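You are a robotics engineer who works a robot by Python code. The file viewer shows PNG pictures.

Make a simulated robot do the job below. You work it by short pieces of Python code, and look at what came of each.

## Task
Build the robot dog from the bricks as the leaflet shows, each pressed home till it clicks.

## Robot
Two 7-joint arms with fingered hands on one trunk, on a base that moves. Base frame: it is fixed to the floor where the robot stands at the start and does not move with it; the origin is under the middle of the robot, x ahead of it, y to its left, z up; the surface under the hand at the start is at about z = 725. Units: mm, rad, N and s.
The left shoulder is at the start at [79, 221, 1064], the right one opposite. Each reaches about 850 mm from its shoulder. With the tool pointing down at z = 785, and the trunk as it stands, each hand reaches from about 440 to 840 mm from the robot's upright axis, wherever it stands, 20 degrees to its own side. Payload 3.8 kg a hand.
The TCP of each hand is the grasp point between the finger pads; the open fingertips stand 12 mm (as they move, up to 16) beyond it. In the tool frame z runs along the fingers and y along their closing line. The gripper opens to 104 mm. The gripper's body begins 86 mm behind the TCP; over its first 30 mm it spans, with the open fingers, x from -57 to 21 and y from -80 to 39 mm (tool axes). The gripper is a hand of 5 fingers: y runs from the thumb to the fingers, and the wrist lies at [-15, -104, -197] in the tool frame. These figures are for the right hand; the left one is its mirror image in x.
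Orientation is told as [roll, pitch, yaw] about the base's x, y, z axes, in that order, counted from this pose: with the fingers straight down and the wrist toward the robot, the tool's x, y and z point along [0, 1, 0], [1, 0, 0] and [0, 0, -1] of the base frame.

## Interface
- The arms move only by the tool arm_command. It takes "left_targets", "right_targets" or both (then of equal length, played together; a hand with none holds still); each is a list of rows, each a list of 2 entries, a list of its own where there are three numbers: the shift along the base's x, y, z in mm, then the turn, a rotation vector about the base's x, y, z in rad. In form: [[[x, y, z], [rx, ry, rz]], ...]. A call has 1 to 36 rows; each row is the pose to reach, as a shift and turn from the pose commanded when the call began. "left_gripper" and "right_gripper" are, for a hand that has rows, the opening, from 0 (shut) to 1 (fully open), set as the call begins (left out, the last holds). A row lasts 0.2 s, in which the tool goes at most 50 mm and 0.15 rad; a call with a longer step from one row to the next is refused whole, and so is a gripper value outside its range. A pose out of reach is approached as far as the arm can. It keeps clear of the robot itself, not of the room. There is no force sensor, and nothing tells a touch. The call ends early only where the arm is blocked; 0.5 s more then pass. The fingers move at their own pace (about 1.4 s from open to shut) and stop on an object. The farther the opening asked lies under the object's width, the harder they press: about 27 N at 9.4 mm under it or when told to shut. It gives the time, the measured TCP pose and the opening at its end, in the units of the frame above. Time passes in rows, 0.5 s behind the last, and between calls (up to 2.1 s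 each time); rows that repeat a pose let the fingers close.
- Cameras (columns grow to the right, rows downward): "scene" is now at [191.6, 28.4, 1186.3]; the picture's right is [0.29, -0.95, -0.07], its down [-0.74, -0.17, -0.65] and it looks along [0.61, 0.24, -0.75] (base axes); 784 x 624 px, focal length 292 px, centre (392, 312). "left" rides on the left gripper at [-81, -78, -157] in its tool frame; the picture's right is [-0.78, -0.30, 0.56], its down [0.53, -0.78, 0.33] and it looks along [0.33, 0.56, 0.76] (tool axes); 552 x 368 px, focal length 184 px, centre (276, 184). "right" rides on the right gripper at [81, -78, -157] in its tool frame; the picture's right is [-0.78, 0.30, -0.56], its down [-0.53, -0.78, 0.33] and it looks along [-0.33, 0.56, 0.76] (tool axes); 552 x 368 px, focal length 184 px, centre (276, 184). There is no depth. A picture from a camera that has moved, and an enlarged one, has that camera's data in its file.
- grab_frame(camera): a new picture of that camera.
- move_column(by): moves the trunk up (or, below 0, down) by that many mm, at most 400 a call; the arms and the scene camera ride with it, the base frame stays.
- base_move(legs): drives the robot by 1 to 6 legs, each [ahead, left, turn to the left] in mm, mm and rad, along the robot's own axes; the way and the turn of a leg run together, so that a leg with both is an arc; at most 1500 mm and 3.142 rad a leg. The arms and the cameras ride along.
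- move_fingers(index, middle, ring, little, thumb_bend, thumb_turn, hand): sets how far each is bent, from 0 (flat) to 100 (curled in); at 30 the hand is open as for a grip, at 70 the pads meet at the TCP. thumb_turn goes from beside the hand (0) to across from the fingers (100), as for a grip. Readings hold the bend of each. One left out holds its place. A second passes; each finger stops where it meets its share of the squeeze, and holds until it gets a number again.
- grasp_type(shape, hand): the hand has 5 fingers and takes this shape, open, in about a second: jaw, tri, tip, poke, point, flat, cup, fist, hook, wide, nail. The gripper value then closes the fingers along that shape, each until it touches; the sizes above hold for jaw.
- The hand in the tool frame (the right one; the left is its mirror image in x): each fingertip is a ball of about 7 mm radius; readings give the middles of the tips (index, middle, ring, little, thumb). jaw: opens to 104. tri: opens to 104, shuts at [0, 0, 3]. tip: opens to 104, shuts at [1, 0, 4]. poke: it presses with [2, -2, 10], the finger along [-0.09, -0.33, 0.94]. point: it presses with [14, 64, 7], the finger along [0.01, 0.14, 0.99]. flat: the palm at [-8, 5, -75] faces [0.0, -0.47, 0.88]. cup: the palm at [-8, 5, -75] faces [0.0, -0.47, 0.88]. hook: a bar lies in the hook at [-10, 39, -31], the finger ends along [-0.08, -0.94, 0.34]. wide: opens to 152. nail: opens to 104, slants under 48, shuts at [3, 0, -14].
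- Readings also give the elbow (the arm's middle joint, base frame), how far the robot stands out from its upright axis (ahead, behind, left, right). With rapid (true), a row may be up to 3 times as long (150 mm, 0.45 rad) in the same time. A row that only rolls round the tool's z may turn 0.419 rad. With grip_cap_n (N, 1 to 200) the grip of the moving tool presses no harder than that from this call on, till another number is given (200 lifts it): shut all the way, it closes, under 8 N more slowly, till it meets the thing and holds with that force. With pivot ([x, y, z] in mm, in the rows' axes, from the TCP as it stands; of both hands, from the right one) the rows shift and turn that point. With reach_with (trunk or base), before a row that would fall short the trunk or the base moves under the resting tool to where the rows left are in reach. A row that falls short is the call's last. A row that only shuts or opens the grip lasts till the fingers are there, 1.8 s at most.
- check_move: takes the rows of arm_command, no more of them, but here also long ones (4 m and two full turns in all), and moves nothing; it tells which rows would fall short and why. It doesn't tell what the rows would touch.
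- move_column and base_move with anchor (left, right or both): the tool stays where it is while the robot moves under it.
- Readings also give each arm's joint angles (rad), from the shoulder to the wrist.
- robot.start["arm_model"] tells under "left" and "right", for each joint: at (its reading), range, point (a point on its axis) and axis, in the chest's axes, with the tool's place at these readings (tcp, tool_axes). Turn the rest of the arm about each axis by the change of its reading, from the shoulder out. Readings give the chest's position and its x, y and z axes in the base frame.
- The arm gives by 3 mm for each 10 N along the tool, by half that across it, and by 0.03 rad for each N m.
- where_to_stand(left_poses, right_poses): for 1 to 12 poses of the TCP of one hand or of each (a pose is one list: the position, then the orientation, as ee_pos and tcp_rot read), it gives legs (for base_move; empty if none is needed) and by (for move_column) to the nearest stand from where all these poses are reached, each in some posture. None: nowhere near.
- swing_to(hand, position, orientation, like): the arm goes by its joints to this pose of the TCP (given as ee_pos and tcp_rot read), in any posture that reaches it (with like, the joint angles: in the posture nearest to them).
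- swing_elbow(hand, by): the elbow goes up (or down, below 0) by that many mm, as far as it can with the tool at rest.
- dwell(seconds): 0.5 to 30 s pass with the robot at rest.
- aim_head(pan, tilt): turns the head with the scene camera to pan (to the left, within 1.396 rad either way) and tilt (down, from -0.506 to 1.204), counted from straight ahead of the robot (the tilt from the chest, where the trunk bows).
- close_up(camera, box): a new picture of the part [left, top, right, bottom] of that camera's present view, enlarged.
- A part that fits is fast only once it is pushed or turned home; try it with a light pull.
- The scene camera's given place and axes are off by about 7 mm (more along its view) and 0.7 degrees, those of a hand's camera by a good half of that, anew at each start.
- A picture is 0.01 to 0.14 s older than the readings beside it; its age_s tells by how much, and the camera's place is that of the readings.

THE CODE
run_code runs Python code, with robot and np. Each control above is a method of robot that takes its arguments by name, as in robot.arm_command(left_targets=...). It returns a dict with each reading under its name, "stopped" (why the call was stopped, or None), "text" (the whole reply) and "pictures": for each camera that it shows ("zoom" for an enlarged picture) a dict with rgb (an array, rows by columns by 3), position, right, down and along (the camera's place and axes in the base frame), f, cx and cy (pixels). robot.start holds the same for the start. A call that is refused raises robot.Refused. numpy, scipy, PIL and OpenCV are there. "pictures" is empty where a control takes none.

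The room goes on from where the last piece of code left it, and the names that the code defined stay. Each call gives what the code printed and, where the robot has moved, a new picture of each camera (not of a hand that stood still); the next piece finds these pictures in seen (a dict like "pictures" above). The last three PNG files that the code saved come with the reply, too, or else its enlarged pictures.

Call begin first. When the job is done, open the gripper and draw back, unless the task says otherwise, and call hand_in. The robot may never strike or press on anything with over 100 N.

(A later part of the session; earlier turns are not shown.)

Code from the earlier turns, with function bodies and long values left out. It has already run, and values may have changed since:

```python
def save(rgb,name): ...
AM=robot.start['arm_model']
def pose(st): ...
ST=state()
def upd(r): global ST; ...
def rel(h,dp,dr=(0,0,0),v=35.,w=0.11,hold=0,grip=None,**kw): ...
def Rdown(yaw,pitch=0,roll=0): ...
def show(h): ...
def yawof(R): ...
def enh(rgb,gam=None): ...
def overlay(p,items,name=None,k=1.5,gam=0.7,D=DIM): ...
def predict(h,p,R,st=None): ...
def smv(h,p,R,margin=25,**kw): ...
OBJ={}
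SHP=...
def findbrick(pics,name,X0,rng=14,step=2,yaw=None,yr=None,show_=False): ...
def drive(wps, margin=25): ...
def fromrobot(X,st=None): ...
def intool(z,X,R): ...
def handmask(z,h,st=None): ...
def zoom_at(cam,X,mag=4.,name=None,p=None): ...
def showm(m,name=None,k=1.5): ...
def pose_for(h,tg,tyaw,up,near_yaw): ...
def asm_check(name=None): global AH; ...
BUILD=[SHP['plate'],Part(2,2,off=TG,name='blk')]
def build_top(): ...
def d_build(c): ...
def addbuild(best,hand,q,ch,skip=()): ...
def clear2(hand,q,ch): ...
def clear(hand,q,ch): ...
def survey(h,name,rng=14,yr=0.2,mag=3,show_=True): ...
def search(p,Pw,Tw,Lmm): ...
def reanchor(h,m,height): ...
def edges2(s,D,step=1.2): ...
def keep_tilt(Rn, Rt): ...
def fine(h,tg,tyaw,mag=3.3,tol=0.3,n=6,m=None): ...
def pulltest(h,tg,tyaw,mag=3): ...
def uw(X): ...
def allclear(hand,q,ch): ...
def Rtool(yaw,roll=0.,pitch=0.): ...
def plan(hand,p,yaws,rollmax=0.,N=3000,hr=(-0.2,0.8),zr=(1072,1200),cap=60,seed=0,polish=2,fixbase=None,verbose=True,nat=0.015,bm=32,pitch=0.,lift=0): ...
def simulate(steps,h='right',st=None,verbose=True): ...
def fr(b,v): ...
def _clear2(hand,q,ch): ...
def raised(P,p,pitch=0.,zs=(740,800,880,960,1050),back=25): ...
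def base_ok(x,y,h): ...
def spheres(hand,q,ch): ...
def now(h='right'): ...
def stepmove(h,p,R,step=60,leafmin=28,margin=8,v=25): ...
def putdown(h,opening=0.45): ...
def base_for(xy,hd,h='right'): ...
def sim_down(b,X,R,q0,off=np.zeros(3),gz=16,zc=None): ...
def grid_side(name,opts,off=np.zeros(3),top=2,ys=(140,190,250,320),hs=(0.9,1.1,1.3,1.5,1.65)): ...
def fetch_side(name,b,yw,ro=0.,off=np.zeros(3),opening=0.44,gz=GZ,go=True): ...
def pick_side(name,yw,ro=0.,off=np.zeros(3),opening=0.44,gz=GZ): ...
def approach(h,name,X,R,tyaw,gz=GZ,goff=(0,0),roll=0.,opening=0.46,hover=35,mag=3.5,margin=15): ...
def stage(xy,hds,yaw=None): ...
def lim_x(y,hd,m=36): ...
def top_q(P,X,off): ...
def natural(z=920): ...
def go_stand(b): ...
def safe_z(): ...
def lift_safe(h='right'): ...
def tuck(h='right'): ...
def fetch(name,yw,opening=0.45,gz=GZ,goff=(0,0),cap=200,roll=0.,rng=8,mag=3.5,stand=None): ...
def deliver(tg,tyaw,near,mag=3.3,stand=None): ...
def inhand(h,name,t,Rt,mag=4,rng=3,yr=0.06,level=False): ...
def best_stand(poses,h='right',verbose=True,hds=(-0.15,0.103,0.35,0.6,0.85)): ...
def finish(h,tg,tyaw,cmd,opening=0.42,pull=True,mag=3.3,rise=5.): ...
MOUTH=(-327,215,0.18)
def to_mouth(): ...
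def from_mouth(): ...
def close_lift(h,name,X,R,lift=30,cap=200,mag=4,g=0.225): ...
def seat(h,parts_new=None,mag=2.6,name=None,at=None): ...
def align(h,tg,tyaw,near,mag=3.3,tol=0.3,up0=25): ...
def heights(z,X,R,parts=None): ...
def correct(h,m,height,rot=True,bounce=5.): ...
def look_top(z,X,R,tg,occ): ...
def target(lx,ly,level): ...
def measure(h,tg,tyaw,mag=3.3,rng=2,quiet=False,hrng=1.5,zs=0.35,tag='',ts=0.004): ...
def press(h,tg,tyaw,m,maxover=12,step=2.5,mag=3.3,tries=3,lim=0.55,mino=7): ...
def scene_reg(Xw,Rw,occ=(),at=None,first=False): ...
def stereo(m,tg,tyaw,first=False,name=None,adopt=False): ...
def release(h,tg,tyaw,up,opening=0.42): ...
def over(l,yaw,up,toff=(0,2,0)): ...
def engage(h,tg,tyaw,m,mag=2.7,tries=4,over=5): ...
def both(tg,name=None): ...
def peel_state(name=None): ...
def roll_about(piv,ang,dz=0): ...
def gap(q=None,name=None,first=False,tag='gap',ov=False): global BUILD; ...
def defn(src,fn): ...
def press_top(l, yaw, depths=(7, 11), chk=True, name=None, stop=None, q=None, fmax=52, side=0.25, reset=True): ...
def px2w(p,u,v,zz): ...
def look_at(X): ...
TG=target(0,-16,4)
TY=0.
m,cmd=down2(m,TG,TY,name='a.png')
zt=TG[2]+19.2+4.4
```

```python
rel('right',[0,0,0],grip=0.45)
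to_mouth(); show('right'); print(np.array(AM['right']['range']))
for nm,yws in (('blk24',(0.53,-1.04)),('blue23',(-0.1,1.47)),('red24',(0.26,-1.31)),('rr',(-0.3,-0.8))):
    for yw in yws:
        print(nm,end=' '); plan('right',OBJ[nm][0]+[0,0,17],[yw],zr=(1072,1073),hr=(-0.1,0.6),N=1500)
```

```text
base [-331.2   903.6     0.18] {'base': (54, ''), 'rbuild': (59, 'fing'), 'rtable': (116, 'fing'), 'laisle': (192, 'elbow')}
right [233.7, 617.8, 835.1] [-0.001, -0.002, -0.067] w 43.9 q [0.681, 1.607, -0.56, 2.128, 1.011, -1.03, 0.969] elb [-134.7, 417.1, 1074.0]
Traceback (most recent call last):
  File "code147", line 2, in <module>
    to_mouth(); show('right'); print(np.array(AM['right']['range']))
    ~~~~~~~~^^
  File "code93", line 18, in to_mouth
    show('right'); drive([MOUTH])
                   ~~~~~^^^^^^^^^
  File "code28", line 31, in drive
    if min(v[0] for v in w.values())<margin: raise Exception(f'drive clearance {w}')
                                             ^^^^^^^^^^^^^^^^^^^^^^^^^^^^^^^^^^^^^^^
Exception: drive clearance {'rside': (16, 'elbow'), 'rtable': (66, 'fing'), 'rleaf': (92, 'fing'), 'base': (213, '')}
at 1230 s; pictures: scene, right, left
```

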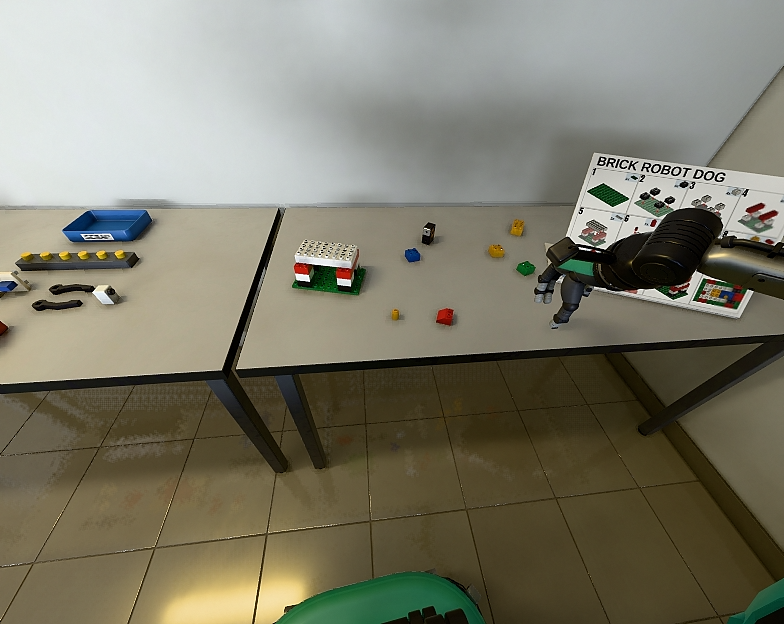

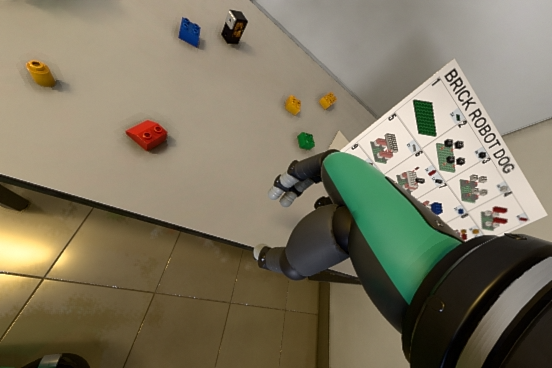

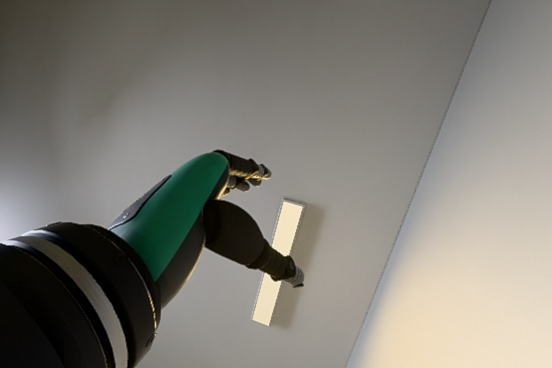

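```python
hd=pose(ST)[2]
for p in ([560,-150,850],[600,-200,850],[560,-50,850]):
    print(p,predict('right',fromrobot(p),Rdown(hd+0.4)))
smv('right',fromrobot([560,-150,850]),Rdown(hd+0.4)); show('right')
if abs(ST['right_joint angles'][1]-1.57)>0.2:
    upd(robot.swing_elbow(hand='right',by=float(860-ST['right_elbow'][2]))); show('right')
```

```text
[560, -150, 850] (array([ 1.06,  0.82, -0.74,  1.98,  0.9 , -1.37,  0.45]), np.float64(1.3304334581005235e-05), {'leaf': (256, 'fing'), 'back': (545, 'palm'), 'side': (704, 'elbow'), 'table': (222, 'elbow'), 'build': (204, 'hand')})
[600, -200, 850] (array([ 1.08,  0.84, -0.69,  1.81,  0.99, -1.31,  0.27]), np.float64(2.5049859574723113e-05), {'leaf': (253, 'fing'), 'back': (501, 'palm'), 'side': (705, 'elbow'), 'table': (219, 'elbow'), 'build': (207, 'hand')})
[560, -50, 850] (array([ 1.16,  0.55, -0.88,  1.91,  0.73, -1.47,  0.6 ]), np.float64(1.4180132900522867e-05), {'leaf': (258, 'fing'), 'back': (554, 'palm'), 'side': (705, 'elbow'), 'table': (199, 'elbow'), 'build': (177, 'hand')})
right [247.7, 859.0, 849.9] [-0.007, 0.001, 0.585] w 43.9 q [1.072, 0.82, -0.75, 1.977, 0.904, -1.368, 0.449] elb [-6.3, 530.6, 935.6]
right [248.7, 858.5, 848.3] [0.0, 0.0, 0.585] w 43.9 q [0.812, 0.499, -0.375, 1.976, 0.66, -1.607, 0.204] elb [-25.8, 602.9, 860.8]
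at 1233 s; pictures: scene, right
```

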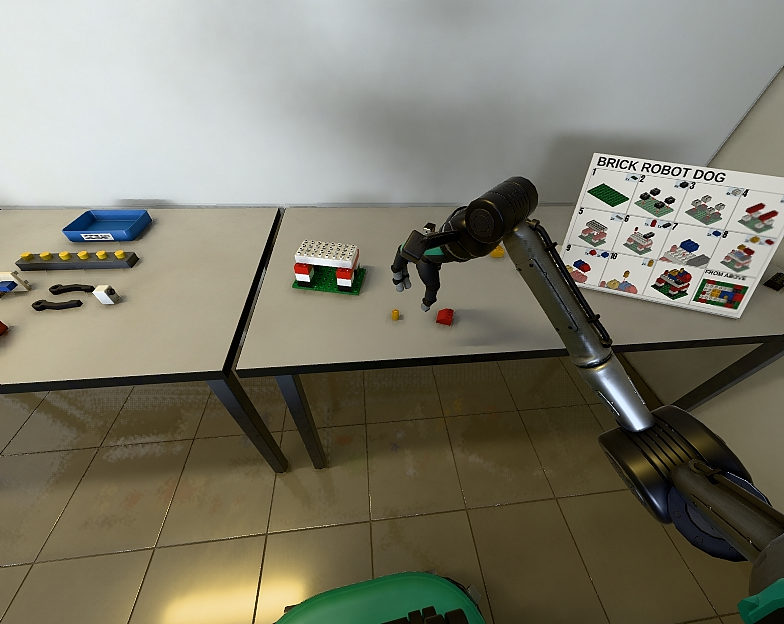

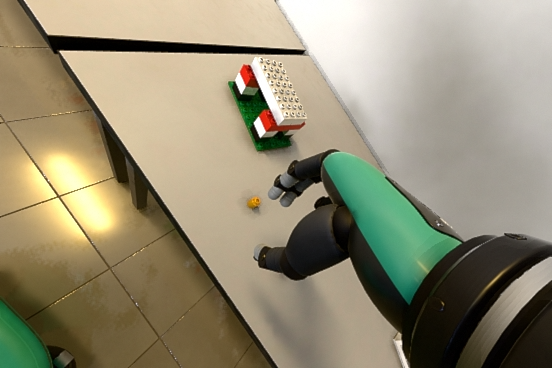

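```python
z=robot.close_up(camera='scene',box=[556,215,696,325])['pictures']['zoom']; save(enh(z['rgb'],0.7),'a.png')
defn('''
def to_mouth():
    hd=pose(ST)[2]; lift_safe(); smv('right',fromrobot([560,-150,max(850,safe_z())]),Rdown(hd+0.4)); x,y,h=pose(ST)
    if abs(h-0.18)>0.02 or x>-320: go_stand((-330,min(max(y,700),800),0.18))
    hd=pose(ST)[2]; smv('right',fromrobot([540,-260,850]),Rdown(hd+0.3))
    if ST['right_elbow'][2]>875 and abs(ST['right_joint angles'][1]-1.57)>0.2: upd(robot.swing_elbow(hand='right',by=float(860-ST['right_elbow'][2])))
    smv('right',fromrobot([505,-385,835]),Rdown(hd-0.25))
    if ST['right_elbow'][2]>865 and abs(ST['right_joint angles'][1]-1.57)>0.2: upd(robot.swing_elbow(hand='right',by=float(850-ST['right_elbow'][2])))
    show('right'); drive([MOUTH])
''','tm')
to_mouth(); show('right'); print(np.array(AM['right']['range']))
for nm,yws in (('blk24',(0.53,-1.04)),('blue23',(-0.1,1.47)),('red24',(0.26,-1.31)),('rr',(-0.3,-0.8))):
    for yw in yws:
        print(nm,end=' '); plan('right',OBJ[nm][0]+[0,0,17],[yw],zr=(1072,1073),hr=(-0.1,0.6),N=1500)
```

```text
right [237.6, 617.4, 837.0] [0.0, 0.0, -0.077] w 43.9 q [0.339, 0.735, 0.216, 2.124, 0.588, -1.623, 0.422] elb [-126.0, 507.3, 855.8]
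base [-327.9   208.9     0.18] {'rtable': (70, 'fing'), 'rleaf': (91, 'fing'), 'rside': (92, 'elbow'), 'base': (213, '')}
right [236.5, -75.2, 838.9] [0.0, 0.0, -0.077] w 43.9 q [0.34, 0.735, 0.215, 2.124, 0.588, -1.625, 0.422] elb [-123.8, -181.5, 856.2]
[[-1.15  2.97]
 [-0.4   2.57]
 [-2.57  2.57]
 [ 0.03  2.51]
 [-2.86  2.86]
 [-2.01  2.01]
 [-3.    3.  ]]
blk24 right yaw 0.53 roll -0.00 [ -92.18  199.3     0.49 1072.  ] [ 0.46  2.15 -1.23  1.86  0.52  0.3   1.22] 40
blk24 right yaw -1.04 roll -0.00 [ -68.81  533.77   -0.1  1072.  ] [ 1.03  1.02 -0.64  1.    0.65 -1.09  0.87] 60
blue23 right yaw -0.10 roll -0.00 [  18.09  285.33   -0.1  1072.  ] [ 0.99  0.93 -0.75  1.43  0.9  -1.    0.35] 60
blue23 right yaw 1.47 roll -0.00 [  20.63  107.59    0.08 1072.  ] [ 1.02  0.74 -0.55  1.17  1.52 -1.5  -1.28] -52
red24 right yaw 0.26 roll -0.00 [  18.33  204.95    0.36 1072.39] [ 1.12  0.81 -0.85  1.3   0.8  -1.02  0.49] 60
red24 right yaw -1.31 roll -0.00 [ -25.66  380.62    0.6  1072.  ] [ 0.98  0.78 -0.17  0.88  0.03 -1.64  1.49] -2
rr right yaw -0.30 roll -0.00 [  11.2   119.64    0.5  1072.  ] [ 1.1   1.09 -0.79  0.92  0.88 -0.93  0.65] 31
rr right yaw -0.80 roll -0.00 [   2.32  109.95    0.6  1072.  ] [ 1.07  1.06 -0.67  0.85  0.59 -1.2   1.17] 21
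at 1242 s; pictures: scene, right, left, a.png
```

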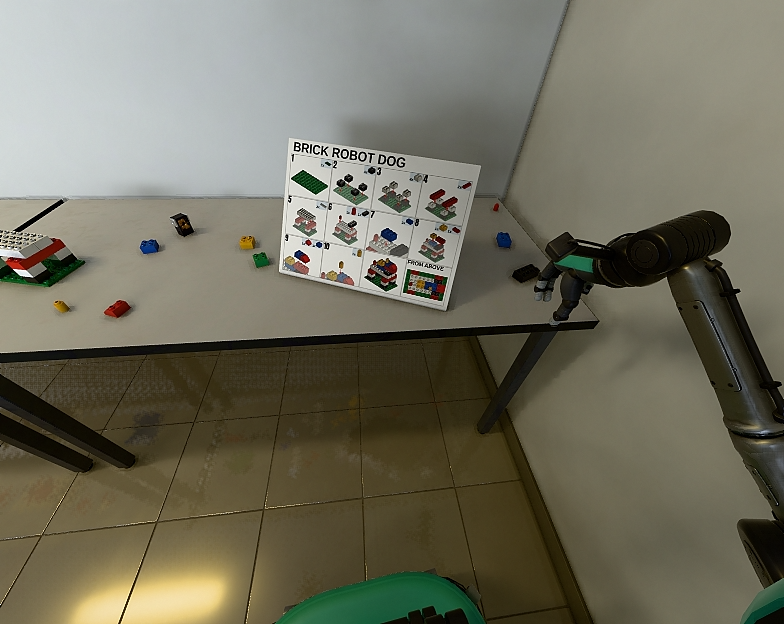

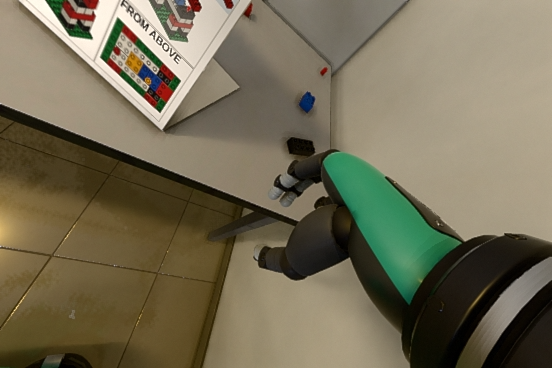

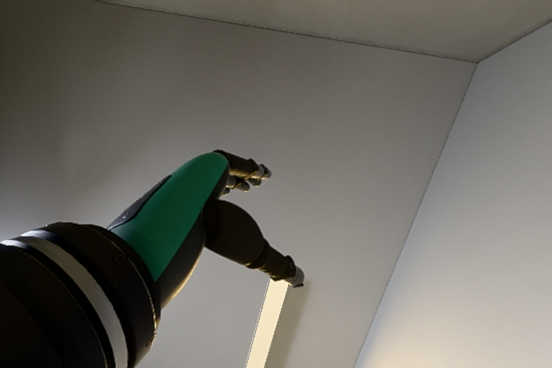

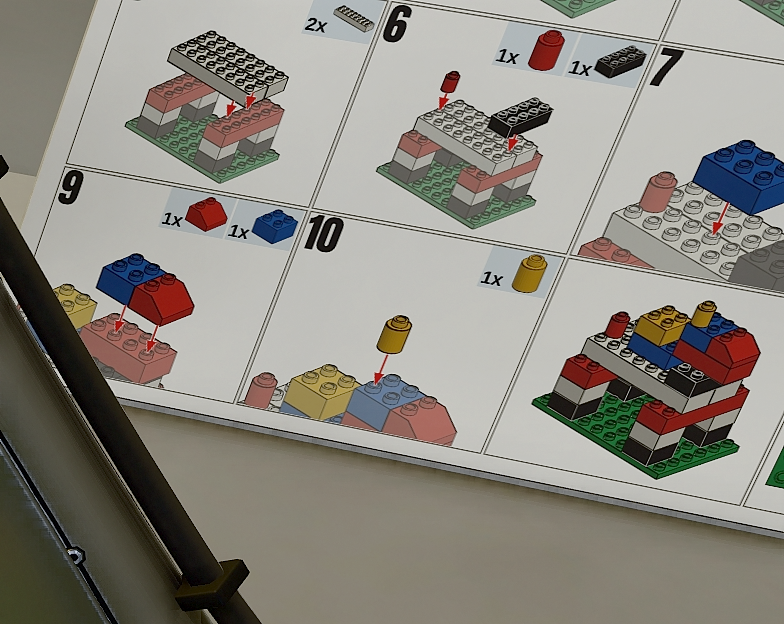

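```python
X=OBJ['blk24'][0]
for b_,yw in (((-270,205,0.18),0.53),((-270,160,0.18),0.53),((-240,260,0.1),-1.04),((-200,330,0.0),-1.04),((-240,215,0.18),-1.04)):
    print('--',b_,yw); simulate([('b',b_),('a',X+[0,0,100],Rdown(yw)),('a',X+[0,0,16],Rdown(yw))])
```

```text
-- (-270, 205, 0.18) 0.53
b [-270.    205.      0.18] q [ 0.34  0.73  0.21  2.12  0.59 -1.62  0.42] e 0.000 {'table': (71, 'fing'), 'side': (79, 'elbow'), 'leaf': (141, 'fing')}
a [ 468.85 -150.29  824.  ] q [ 1.15  0.72 -0.14  0.91  0.97 -1.35 -0.68] e 0.001 {'side': (13, 'wrist'), 'table': (56, 'fing'), 'leaf': (136, 'palm')}
a [ 468.85 -150.29  740.  ] q [ 1.07  0.66 -0.13  0.78  0.98 -1.19 -0.79] e 0.000 {'table': (-18, 'fing'), 'side': (13, 'wrist'), 'leaf': (157, 'cam')}
-- (-270, 160, 0.18) 0.53
b [-270.    160.      0.18] q [ 0.34  0.73  0.21  2.12  0.59 -1.62  0.42] e 0.000 {'side': (34, 'elbow'), 'table': (71, 'fing'), 'base': (157, '')}
a [ 468.85 -150.29  824.  ] q [ 1.1   0.68 -0.17  1.03  0.94 -1.35 -0.56] e 0.000 {'side': (12, 'wrist'), 'table': (56, 'fing'), 'base': (157, '')}
a [ 468.85 -150.29  740.  ] q [ 1.01  0.63 -0.16  0.93  0.94 -1.19 -0.65] e 0.000 {'table': (-18, 'fing'), 'side': (12, 'wrist'), 'leaf': (157, 'cam')}
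-- (-240, 260, 0.1) -1.04
b [-240.   260.     0.1] q [ 0.34  0.73  0.21  2.12  0.59 -1.62  0.42] e 0.000 {'table': (71, 'fing'), 'leaf': (79, 'fing'), 'side': (89, 'elbow')}
a [ 468.85 -150.29  824.  ] q [ 1.12  0.52 -0.23  1.12 -0.01 -1.61  0.98] e 0.000 {'leaf': (29, 'cam'), 'table': (56, 'fing'), 'side': (67, 'palm')}
a [ 468.85 -150.29  740.  ] q [ 1.02  0.49 -0.24  1.02 -0.03 -1.44  1.06] e 0.000 {'table': (-18, 'fing'), 'leaf': (52, 'cam'), 'side': (67, 'palm')}
-- (-200, 330, 0.0) -1.04
b [-200.  330.    0.] q [ 0.34  0.73  0.21  2.12  0.59 -1.62  0.42] e 0.000 {'leaf': (0, 'fing'), 'table': (71, 'fing'), 'side': (89, 'elbow')}
a [ 468.85 -150.29  824.  ] q [ 1.11  0.54 -0.22  1.13  0.04 -1.56  0.89] e 0.000 {'leaf': (25, 'cam'), 'table': (56, 'fing'), 'side': (67, 'palm')}
a [ 468.85 -150.29  740.  ] q [ 1.01  0.51 -0.24  1.03  0.01 -1.38  0.96] e 0.000 {'table': (-18, 'fing'), 'leaf': (52, 'cam'), 'side': (67, 'palm')}
-- (-240, 215, 0.18) -1.04
b [-240.    215.      0.18] q [ 0.34  0.73  0.21  2.12  0.59 -1.62  0.42] e 0.000 {'table': (71, 'fing'), 'side': (86, 'elbow'), 'leaf': (119, 'palm')}
a [ 468.85 -150.29  824.  ] q [ 1.02  0.56 -0.18  1.27 -0.02 -1.71  1.03] e 0.000 {'leaf': (28, 'cam'), 'table': (56, 'fing'), 'side': (67, 'palm')}
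a [ 468.85 -150.29  740.  ] q [ 0.91  0.53 -0.19  1.18 -0.04 -1.54  1.11] e 0.000 {'table': (-18, 'fing'), 'leaf': (52, 'cam'), 'side': (67, 'palm')}
at 1242 s; pictures: none, as the robot has not moved
```

```python
name='blk24'; X=OBJ[name][0]
smv('right',fromrobot([505,-400,815]),Rdown(-0.15))
drive([(-250,222,0.18)])
rel('right',[0,0,0],grip=0.78)
smv('right',[440,-155,805],Rdown(-0.45))
z=zoom_at('right',X+[0,0,10],3); X,Rb,info=findbrick([z],name,X,rng=14,yaw=OBJ[name][1],yr=0.2); print(X,yawof(Rb),info); X,Rb=dealias([z],name,X,Rb)
overlay(z,[([SHP[name]],X,Rb)],'b.png',k=1.6,gam=0.5); show('right'); print(now())
```

```text
base [-246.8   225.9     0.18] {'rtable': (46, 'fing'), 'rside': (92, 'elbow'), 'rleaf': (131, 'palm'), 'base': (211, '')}
[ 471.89 -151.54  724.  ] -1.036840777803008 {'n': 561, 'inl': 0.74, 'rms': 0.14}
 alias [(-1, 0.52), (0, 0.74), (1, 0.49)]
right [439.6, -153.8, 804.4] [0.001, 0.003, -0.447] w 83.4 q [0.745, 0.702, 0.002, 1.492, 0.344, -1.457, 0.513] elb [31.9, -137.1, 887.2]
{'side': (67, 'palm'), 'leaf': (71, 'cam'), 'back': (469, 'fing')}
at 1247 s; pictures: scene, right, left, b.png
```

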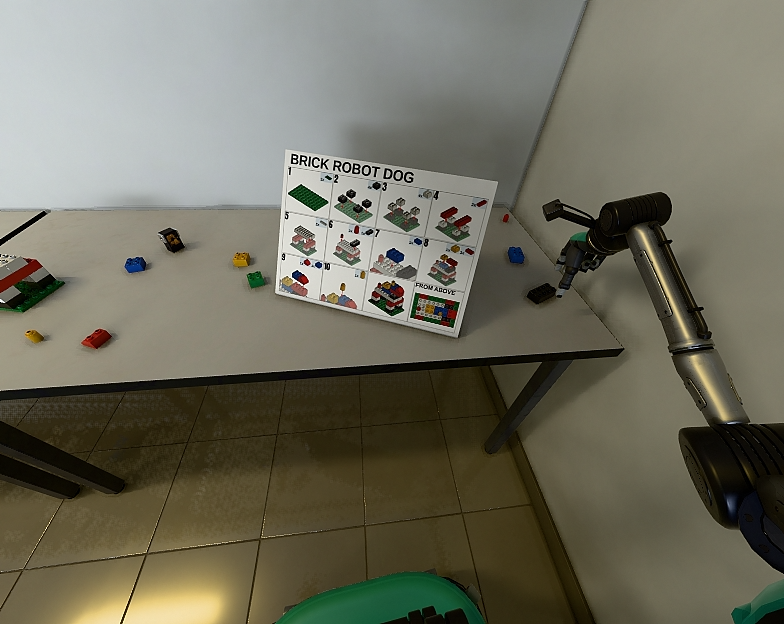

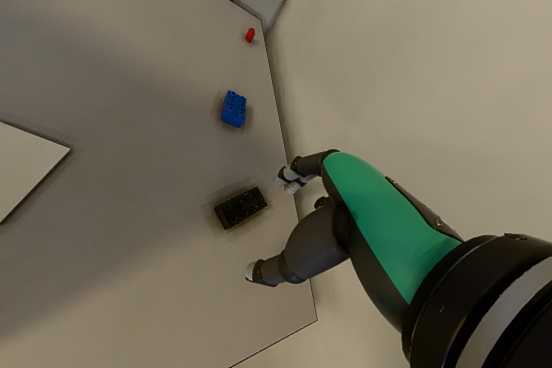

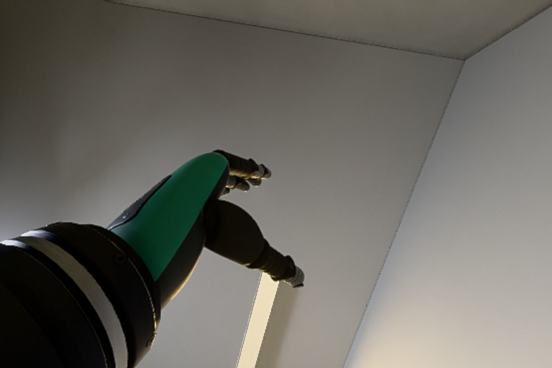

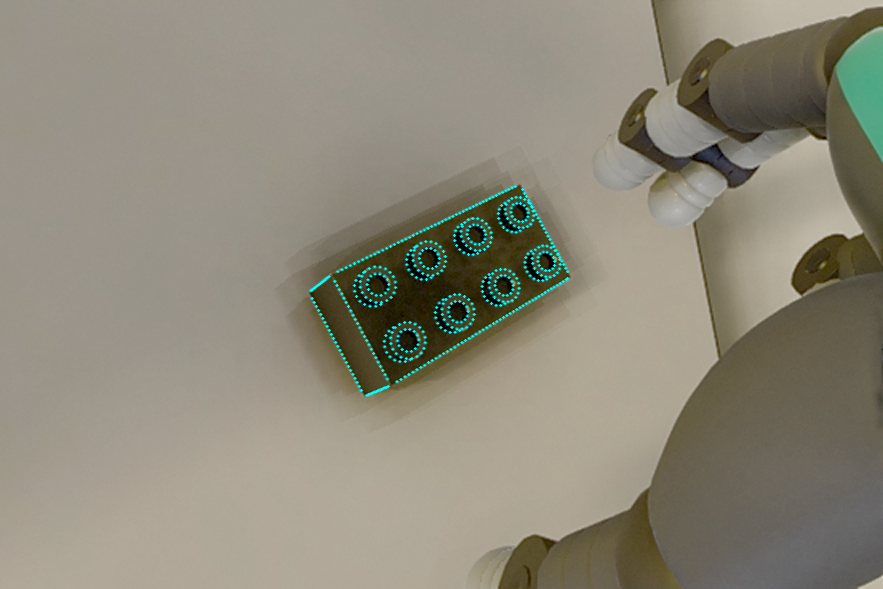

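```python
smv('right',[X[0]-5,X[1],785],Rdown(-0.6))
X,Rb=approach('right',name,X,Rb,-1.04,opening=0.77,mag=3,hover=35)
print(ST['right_fingertips'],now())
close_lift('right',name,X,Rb,lift=25,mag=3,g=0.53)
```

```text
approach [ 471.27 -150.54  723.16] -1.039 {'n': 623, 'inl': 0.76, 'rms': 0.11} [-0.41 -0.66 -2.08] [0. 0. 0.]
[[8.2, 46.6, 4.1], [-9.0, 46.5, 4.1], [-24.7, -7.1, -55.1], [-36.5, -8.2, -60.8], [-0.3, -49.3, 3.4]] {'leaf': (62, 'wrist'), 'side': (66, 'palm'), 'back': (418, 'cam')}
 in hand [-0.09 -0.03 15.58] tilt/yaw world [    0.    -0. -1040.] {'n': 573, 'inl': 0.76, 'rms': 0.13} w 59.7
 in hand [-0.25  0.07 15.63] tilt/yaw world [    0.    -1. -1038.] {'n': 570, 'inl': 0.78, 'rms': 0.14} w 58.7
[8.7, 36.8, 3.7] [-8.2, 37.2, 3.6] [-0.9, -36.7, 3.0]
at 1255 s; pictures: scene, right, a.png
```

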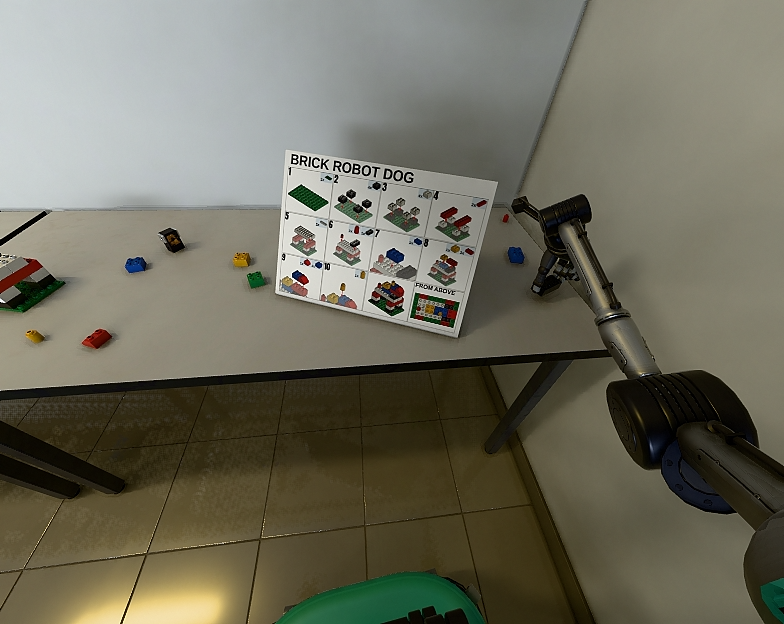

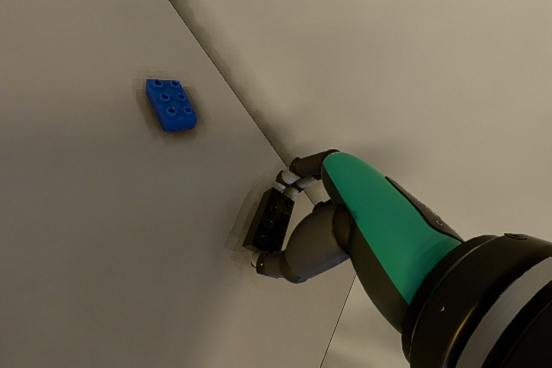

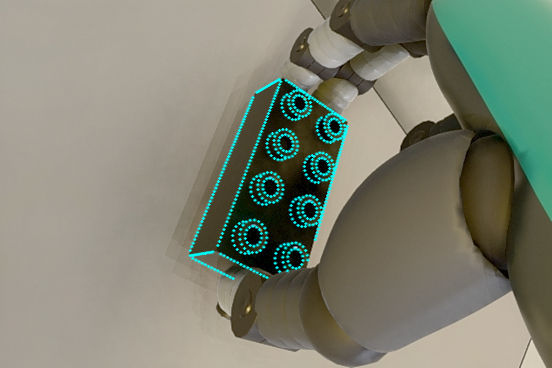

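```python
smv('right',[455,-152,790],Rdown(-0.6)); smv('right',[380,-140,815],Rdown(-0.2))
smv('right',fromrobot([530,-400,825]),Rdown(-0.1))
drive([MOUTH]); from_mouth(); show('right')
TG=target(48,0,5); TY=np.pi/2; ZOFF=4
p_,Rg=pose_for('right',TG,TY,5,-0.14); print(p_)
for b_ in [(-200,1200,0.0),(-180,1150,0.1),(-150,1100,0.2)]:
    print(b_,base_ok(*b_))
b=best_stand([(p_,Rg)])
```

```text
base [-327.8   218.8     0.18] {'rtable': (58, 'fing'), 'rside': (95, 'elbow'), 'rleaf': (114, 'palm'), 'base': (217, '')}
base [-343.1   745.4     0.18] {'rtable': (68, 'fing'), 'rside': (93, 'elbow'), 'rleaf': (97, 'fing'), 'base': (221, '')}
right [232.9, 597.1, 882.3] [0.0, -0.001, 0.377] w 58.3 q [0.796, 0.918, -0.312, 2.068, 0.913, -1.515, 0.414] elb [-65.4, 343.9, 923.7]
[ 440.49 1090.67  828.99]
(-200, 1200, 0.0) 37.0
(-180, 1150, 0.1) 25.78035177137025
(-150, 1100, 0.2) -1.912292047272615
stand [-263.65 1140.67    0.1 ] cost 0.07 [ 1.31  0.37 -0.9   1.32  0.47 -1.47  0.89]
at 1269 s; pictures: scene, right, left
```

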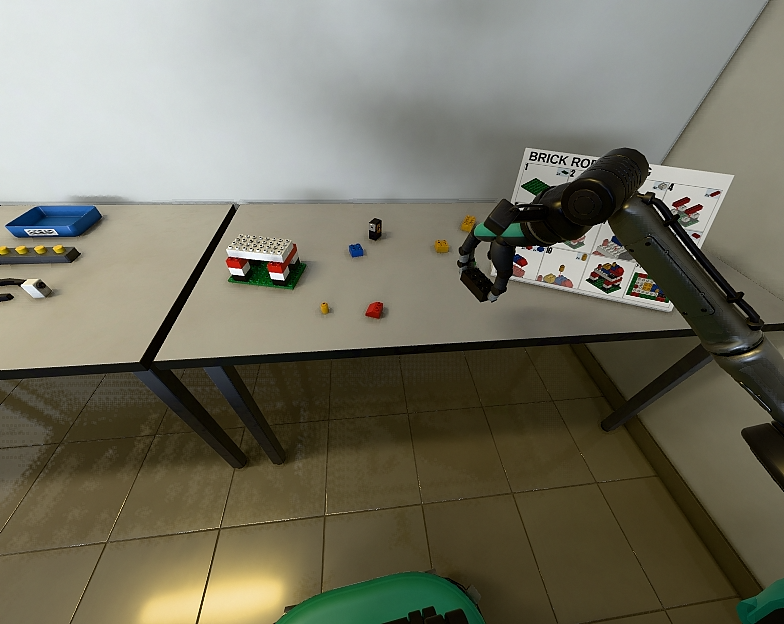

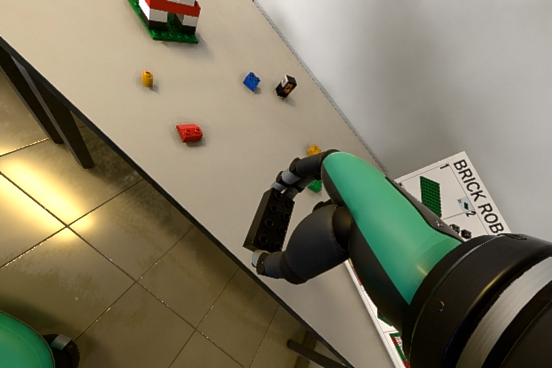

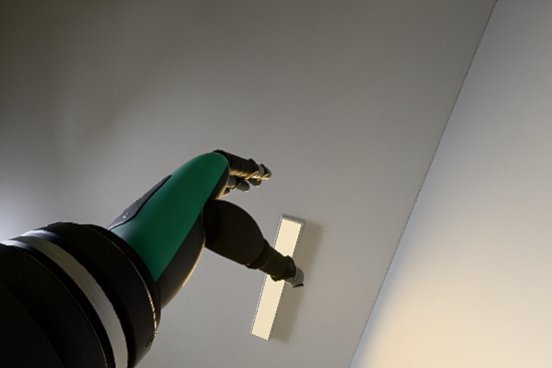

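```python
STAND=(-240,1198,0.1); print(base_ok(*STAND))
defn('''
def bring(tg,tyaw,near,mag=2.6,stand=None,up=28,off=(0,0)):
    stand=stand or STAND
    lift_safe()
    if np.abs(np.array(stand)-pose(ST))[:2].max()>15 or abs(stand[2]-pose(ST)[2])>0.03: tuck(); go_stand(stand)
    p_,Rg=pose_for('right',tg,tyaw,50,near); smv('right',[p_[0],p_[1],max(p_[2],safe_z())],Rg)
    nm,t,Rt=HELD['right']; z=zoom_at('right',BP[0]+[0,0,60],1.9); tp,tR=ctool(z); X,R,it=look_build(z,[([SHP[nm]],tp+tR@t,tR@Rt)],rng=9,yr=0.06); print('build',X,round(yawof(R),3),it)
    if it['inl']<0.35: overlay(z,[(BUILD,X,R)],'a.png',k=1.6,gam=0.7); raise Exception('poor build fit')
    p_,Rg=pose_for('right',tg+[off[0],off[1],0],tyaw,up,near); smv('right',p_,Rg,v=15,margin=15)
    m=measure2(tg,tyaw,mag,first=True,rng=2.3); corr2(m,12,off,bounce=6); m=measure2(tg,tyaw,mag)
    return m
def fine3(m,tg,tyaw,mag=2.6,n=5,tol=0.28,off=(0,0)):
    L=max(8*max(m['q'][0].nx,m['q'][0].ny)-8,10)
    for k in range(n):
        corr2(m,6.0,off,bounce=5); m=measure2(tg,tyaw,mag,multi=False)
        if np.linalg.norm(m['e'][:2]-off)<tol and abs(m['er'][2])*L<0.25 and np.abs(m['er'][:2]).max()*L<0.5 and m['e'][2]<7: break
    overlay(m['z2'],[(m['q'],m['Xb'],m['Rb']),(BUILD,m['X'],m['R'])],'a.png',k=1.3,gam=0.6); overlay(m['z'],[(m['q'],m['Xb'],m['Rb']),(BUILD,m['X'],m['R'])],'b.png',k=1.7,gam=0.6)
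    return m
''','br')
m=bring(TG,TY,-0.14); m=fine3(m,TG,TY); show('right')
```

```text
80.68859768900404
base [-239.4 1199.7    0.1] {'rbuild': (51, 'fing'), 'base': (70, ''), 'rtable': (114, 'fing'), 'laisle': (243, 'elbow')}
build [ 434.98 1045.4   724.45] 1.44 {'n': 2655, 'inl': 0.43, 'rms': 0.15}
 m2 [ 1.52 -1.37 28.32] mrad [ 5. -8. -8.] inl 0.57 0.56 0.7 hand [-0.6  0.7 16.6]
 m2 [-0.17  0.59 11.52] mrad [0. 2. 8.] inl 0.57 0.6 0.71 hand [-0.6  0.7 16.6]
 m2 [ 0.08 -0.23  6.13] mrad [ 3.  0. -3.] inl 0.58 0.62 0.71 hand [-0.6  0.7 16.5]
right [441.7, 1090.6, 832.1] [-0.018, -0.001, -0.133] w 58.4 q [1.129, 0.447, -0.684, 1.532, 0.382, -1.555, 0.773] elb [93.7, 897.0, 912.6]
at 1280 s; pictures: scene, right, left, a.png, b.png
```

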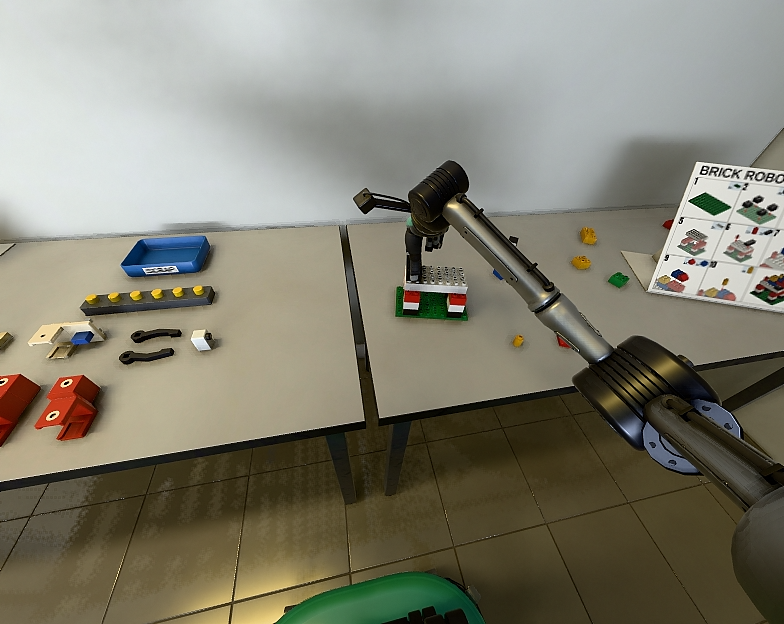

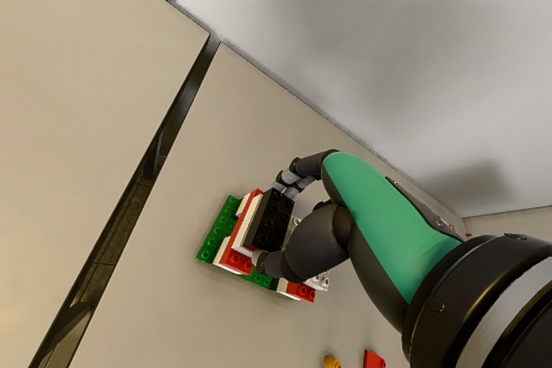

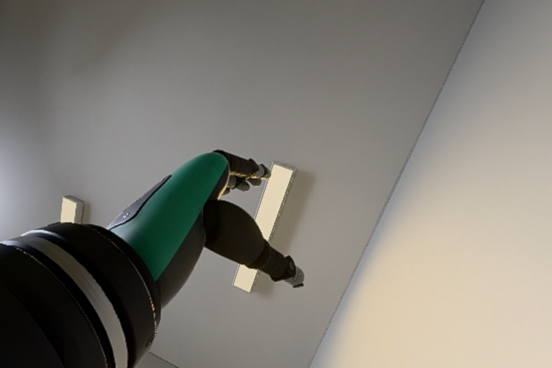

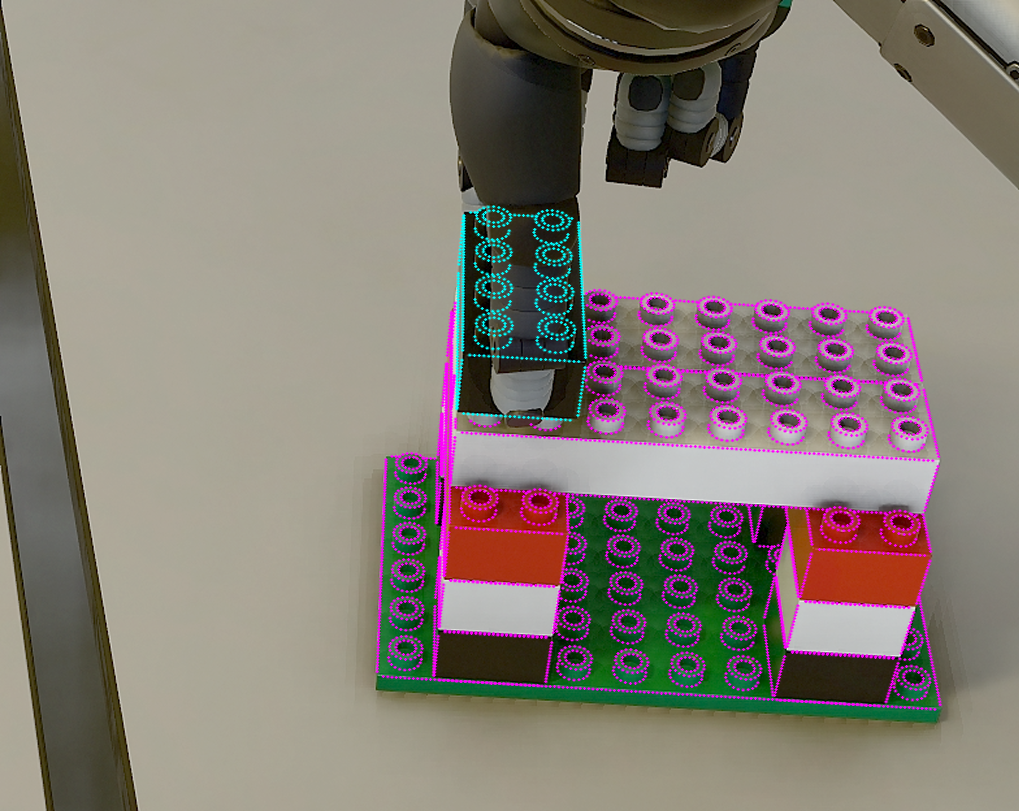

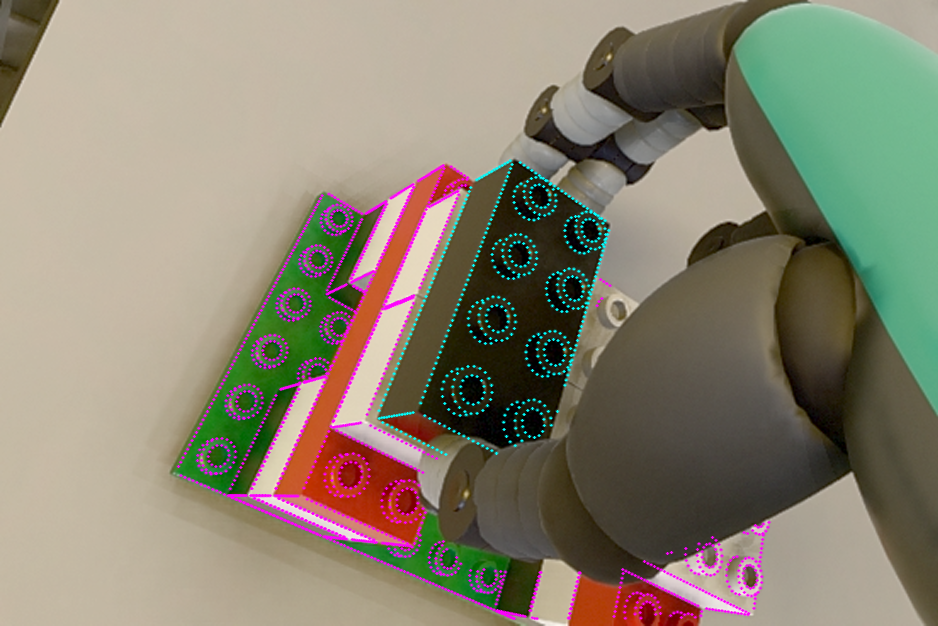

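```python
m,cmd=down2(m,TG,TY,2.6,levels=(1.5,-3))
assert m['e'][2]<3.5 and np.linalg.norm(m['e'][:2])<0.6
release('right',TG,TY,5.0,opening=0.74); hh=gap()
rel('right',[0,0,0],grip=0.07)
zt=TG[2]+19.2+4.4
hh=press_top([48,-8,zt+2],-0.14,depths=(8,12,15),stop=[0,1],side=0.1,name='a.png')
```

```text
cmd 1.5 m2 [ 0.04 -0.04  3.56] mrad [-1.  5. -1.] inl 0.58 0.64 0.71 hand [-0.6  0.7 16.1]
cmd -3 m2 [0.05 0.05 3.34] mrad [-2.  2. -1.] inl 0.56 0.64 0.72 hand [-0.6  0.5 15.4]
gap blk24 ends +x -x +y -y [3.5, 3.0, 3.3, 3.2] inl 0.53 build 0.71
 press [48 -8] over 8 ~32 N tool y -0.6 tips [9.5, 3.8] [11.1, 3.0] gap blk24 ends +x -x +y -y [3.2, 3.1, 3.2, 3.1] inl 0.52 build 0.71
 press [48 -8] over 12 ~42 N tool y -1.7 tips [9.5, 3.8] [10.7, 3.7] gap blk24 ends +x -x +y -y [3.2, 1.6, 2.5, 2.4] inl 0.49 build 0.71
 press [48 -8] over 15 ~50 N tool y -1.3 tips [9.5, 3.8] [10.7, 3.7] gap blk24 ends +x -x +y -y [3.4, 2.0, 2.7, 2.6] inl 0.48 build 0.71
   slid [ 0.4 -1.   1.4] 0.5
at 1298 s; pictures: scene, right, a.png
```

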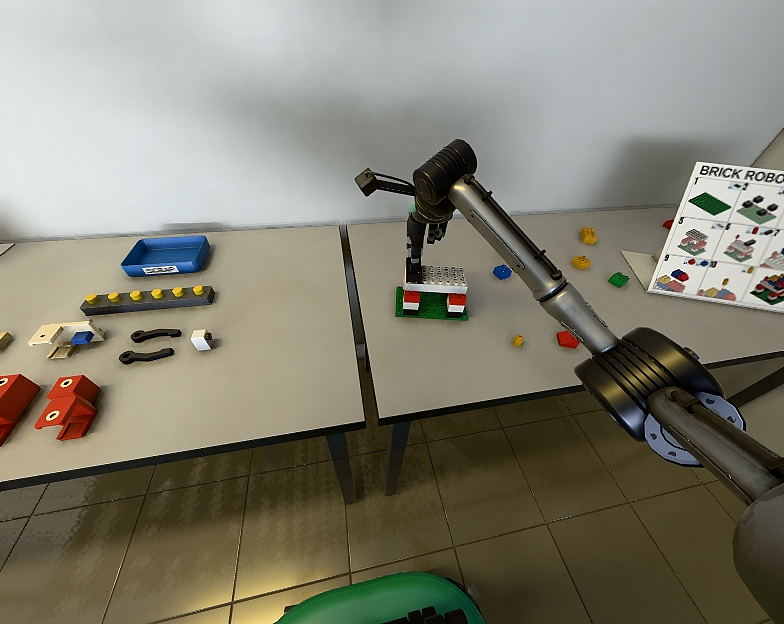

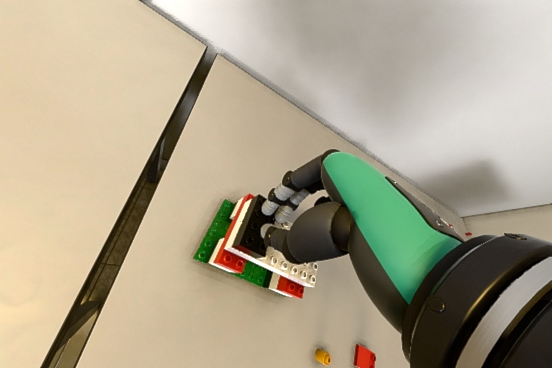

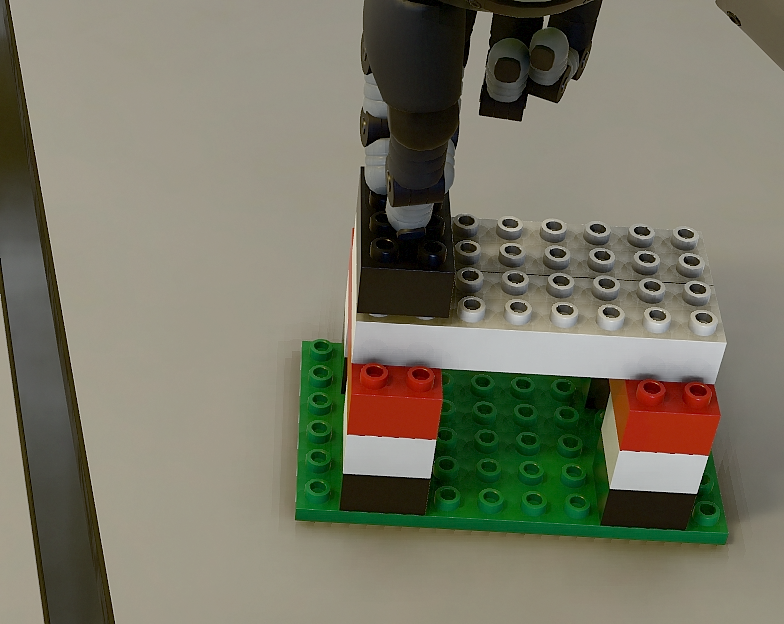

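```python
hh=press_top([48,24,zt+3],-0.14,depths=(8,12,15),stop=[0],side=0.1)
hh=press_top([48,-24,zt+1],-0.14,depths=(8,12,15),stop=[1],side=0.1)
hh=press_top([48,24,zt],-0.14,depths=(12,),side=0.1)
rel('right',[0,0,45],v=20,hold=1); hh=gap(name='a.png',ov=True)
```

```text
press [48 24] over 8 ~22 N tool y -0.5 tips [10.3, 3.3] [10.3, 3.5] gap blk24 ends +x -x +y -y [0.6, 1.9, 1.4, 1.1] inl 0.37 build 0.73
 press [48 24] over 12 ~35 N tool y -0.5 tips [10.0, 3.9] [10.3, 3.5] gap blk24 ends +x -x +y -y [0.2, -0.2, 0.1, -0.0] inl 0.36 build 0.74
   slid [-1.3 -0.5  0.9] 0.54
 press [ 48 -24] over 8 ~25 N tool y 0.3 tips [10.8, 4.6] [10.6, 3.8] gap blk24 ends +x -x +y -y [0.4, 0.2, 0.4, 0.2] inl 0.62 build 0.72
 press [ 48 -24] over 12 ~38 N tool y 0.6 tips [10.2, 3.8] [9.7, 3.4] gap blk24 ends +x -x +y -y [0.5, 0.5, 0.6, 0.4] inl 0.64 build 0.72
 press [ 48 -24] over 15 ~48 N tool y 0.4 tips [9.9, 4.6] [9.9, 4.0] gap blk24 ends +x -x +y -y [0.4, -0.3, 0.0, 0.0] inl 0.61 build 0.71
   slid [0.5 0.3 3. ] 0.56
 press [48 24] over 12 ~43 N tool y -1.2 tips [9.8, 4.6] [9.1, 3.1] gap blk24 ends +x -x +y -y [0.1, -0.7, -0.3, -0.3] inl 0.38 build 0.74
   slid [-1.2 -0.   0.1] 0.53
gap blk24 ends +x -x +y -y [0.2, -0.1, 0.1, 0.0] inl 0.78 build 0.72
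at 1333 s; pictures: scene, right, a.png
```

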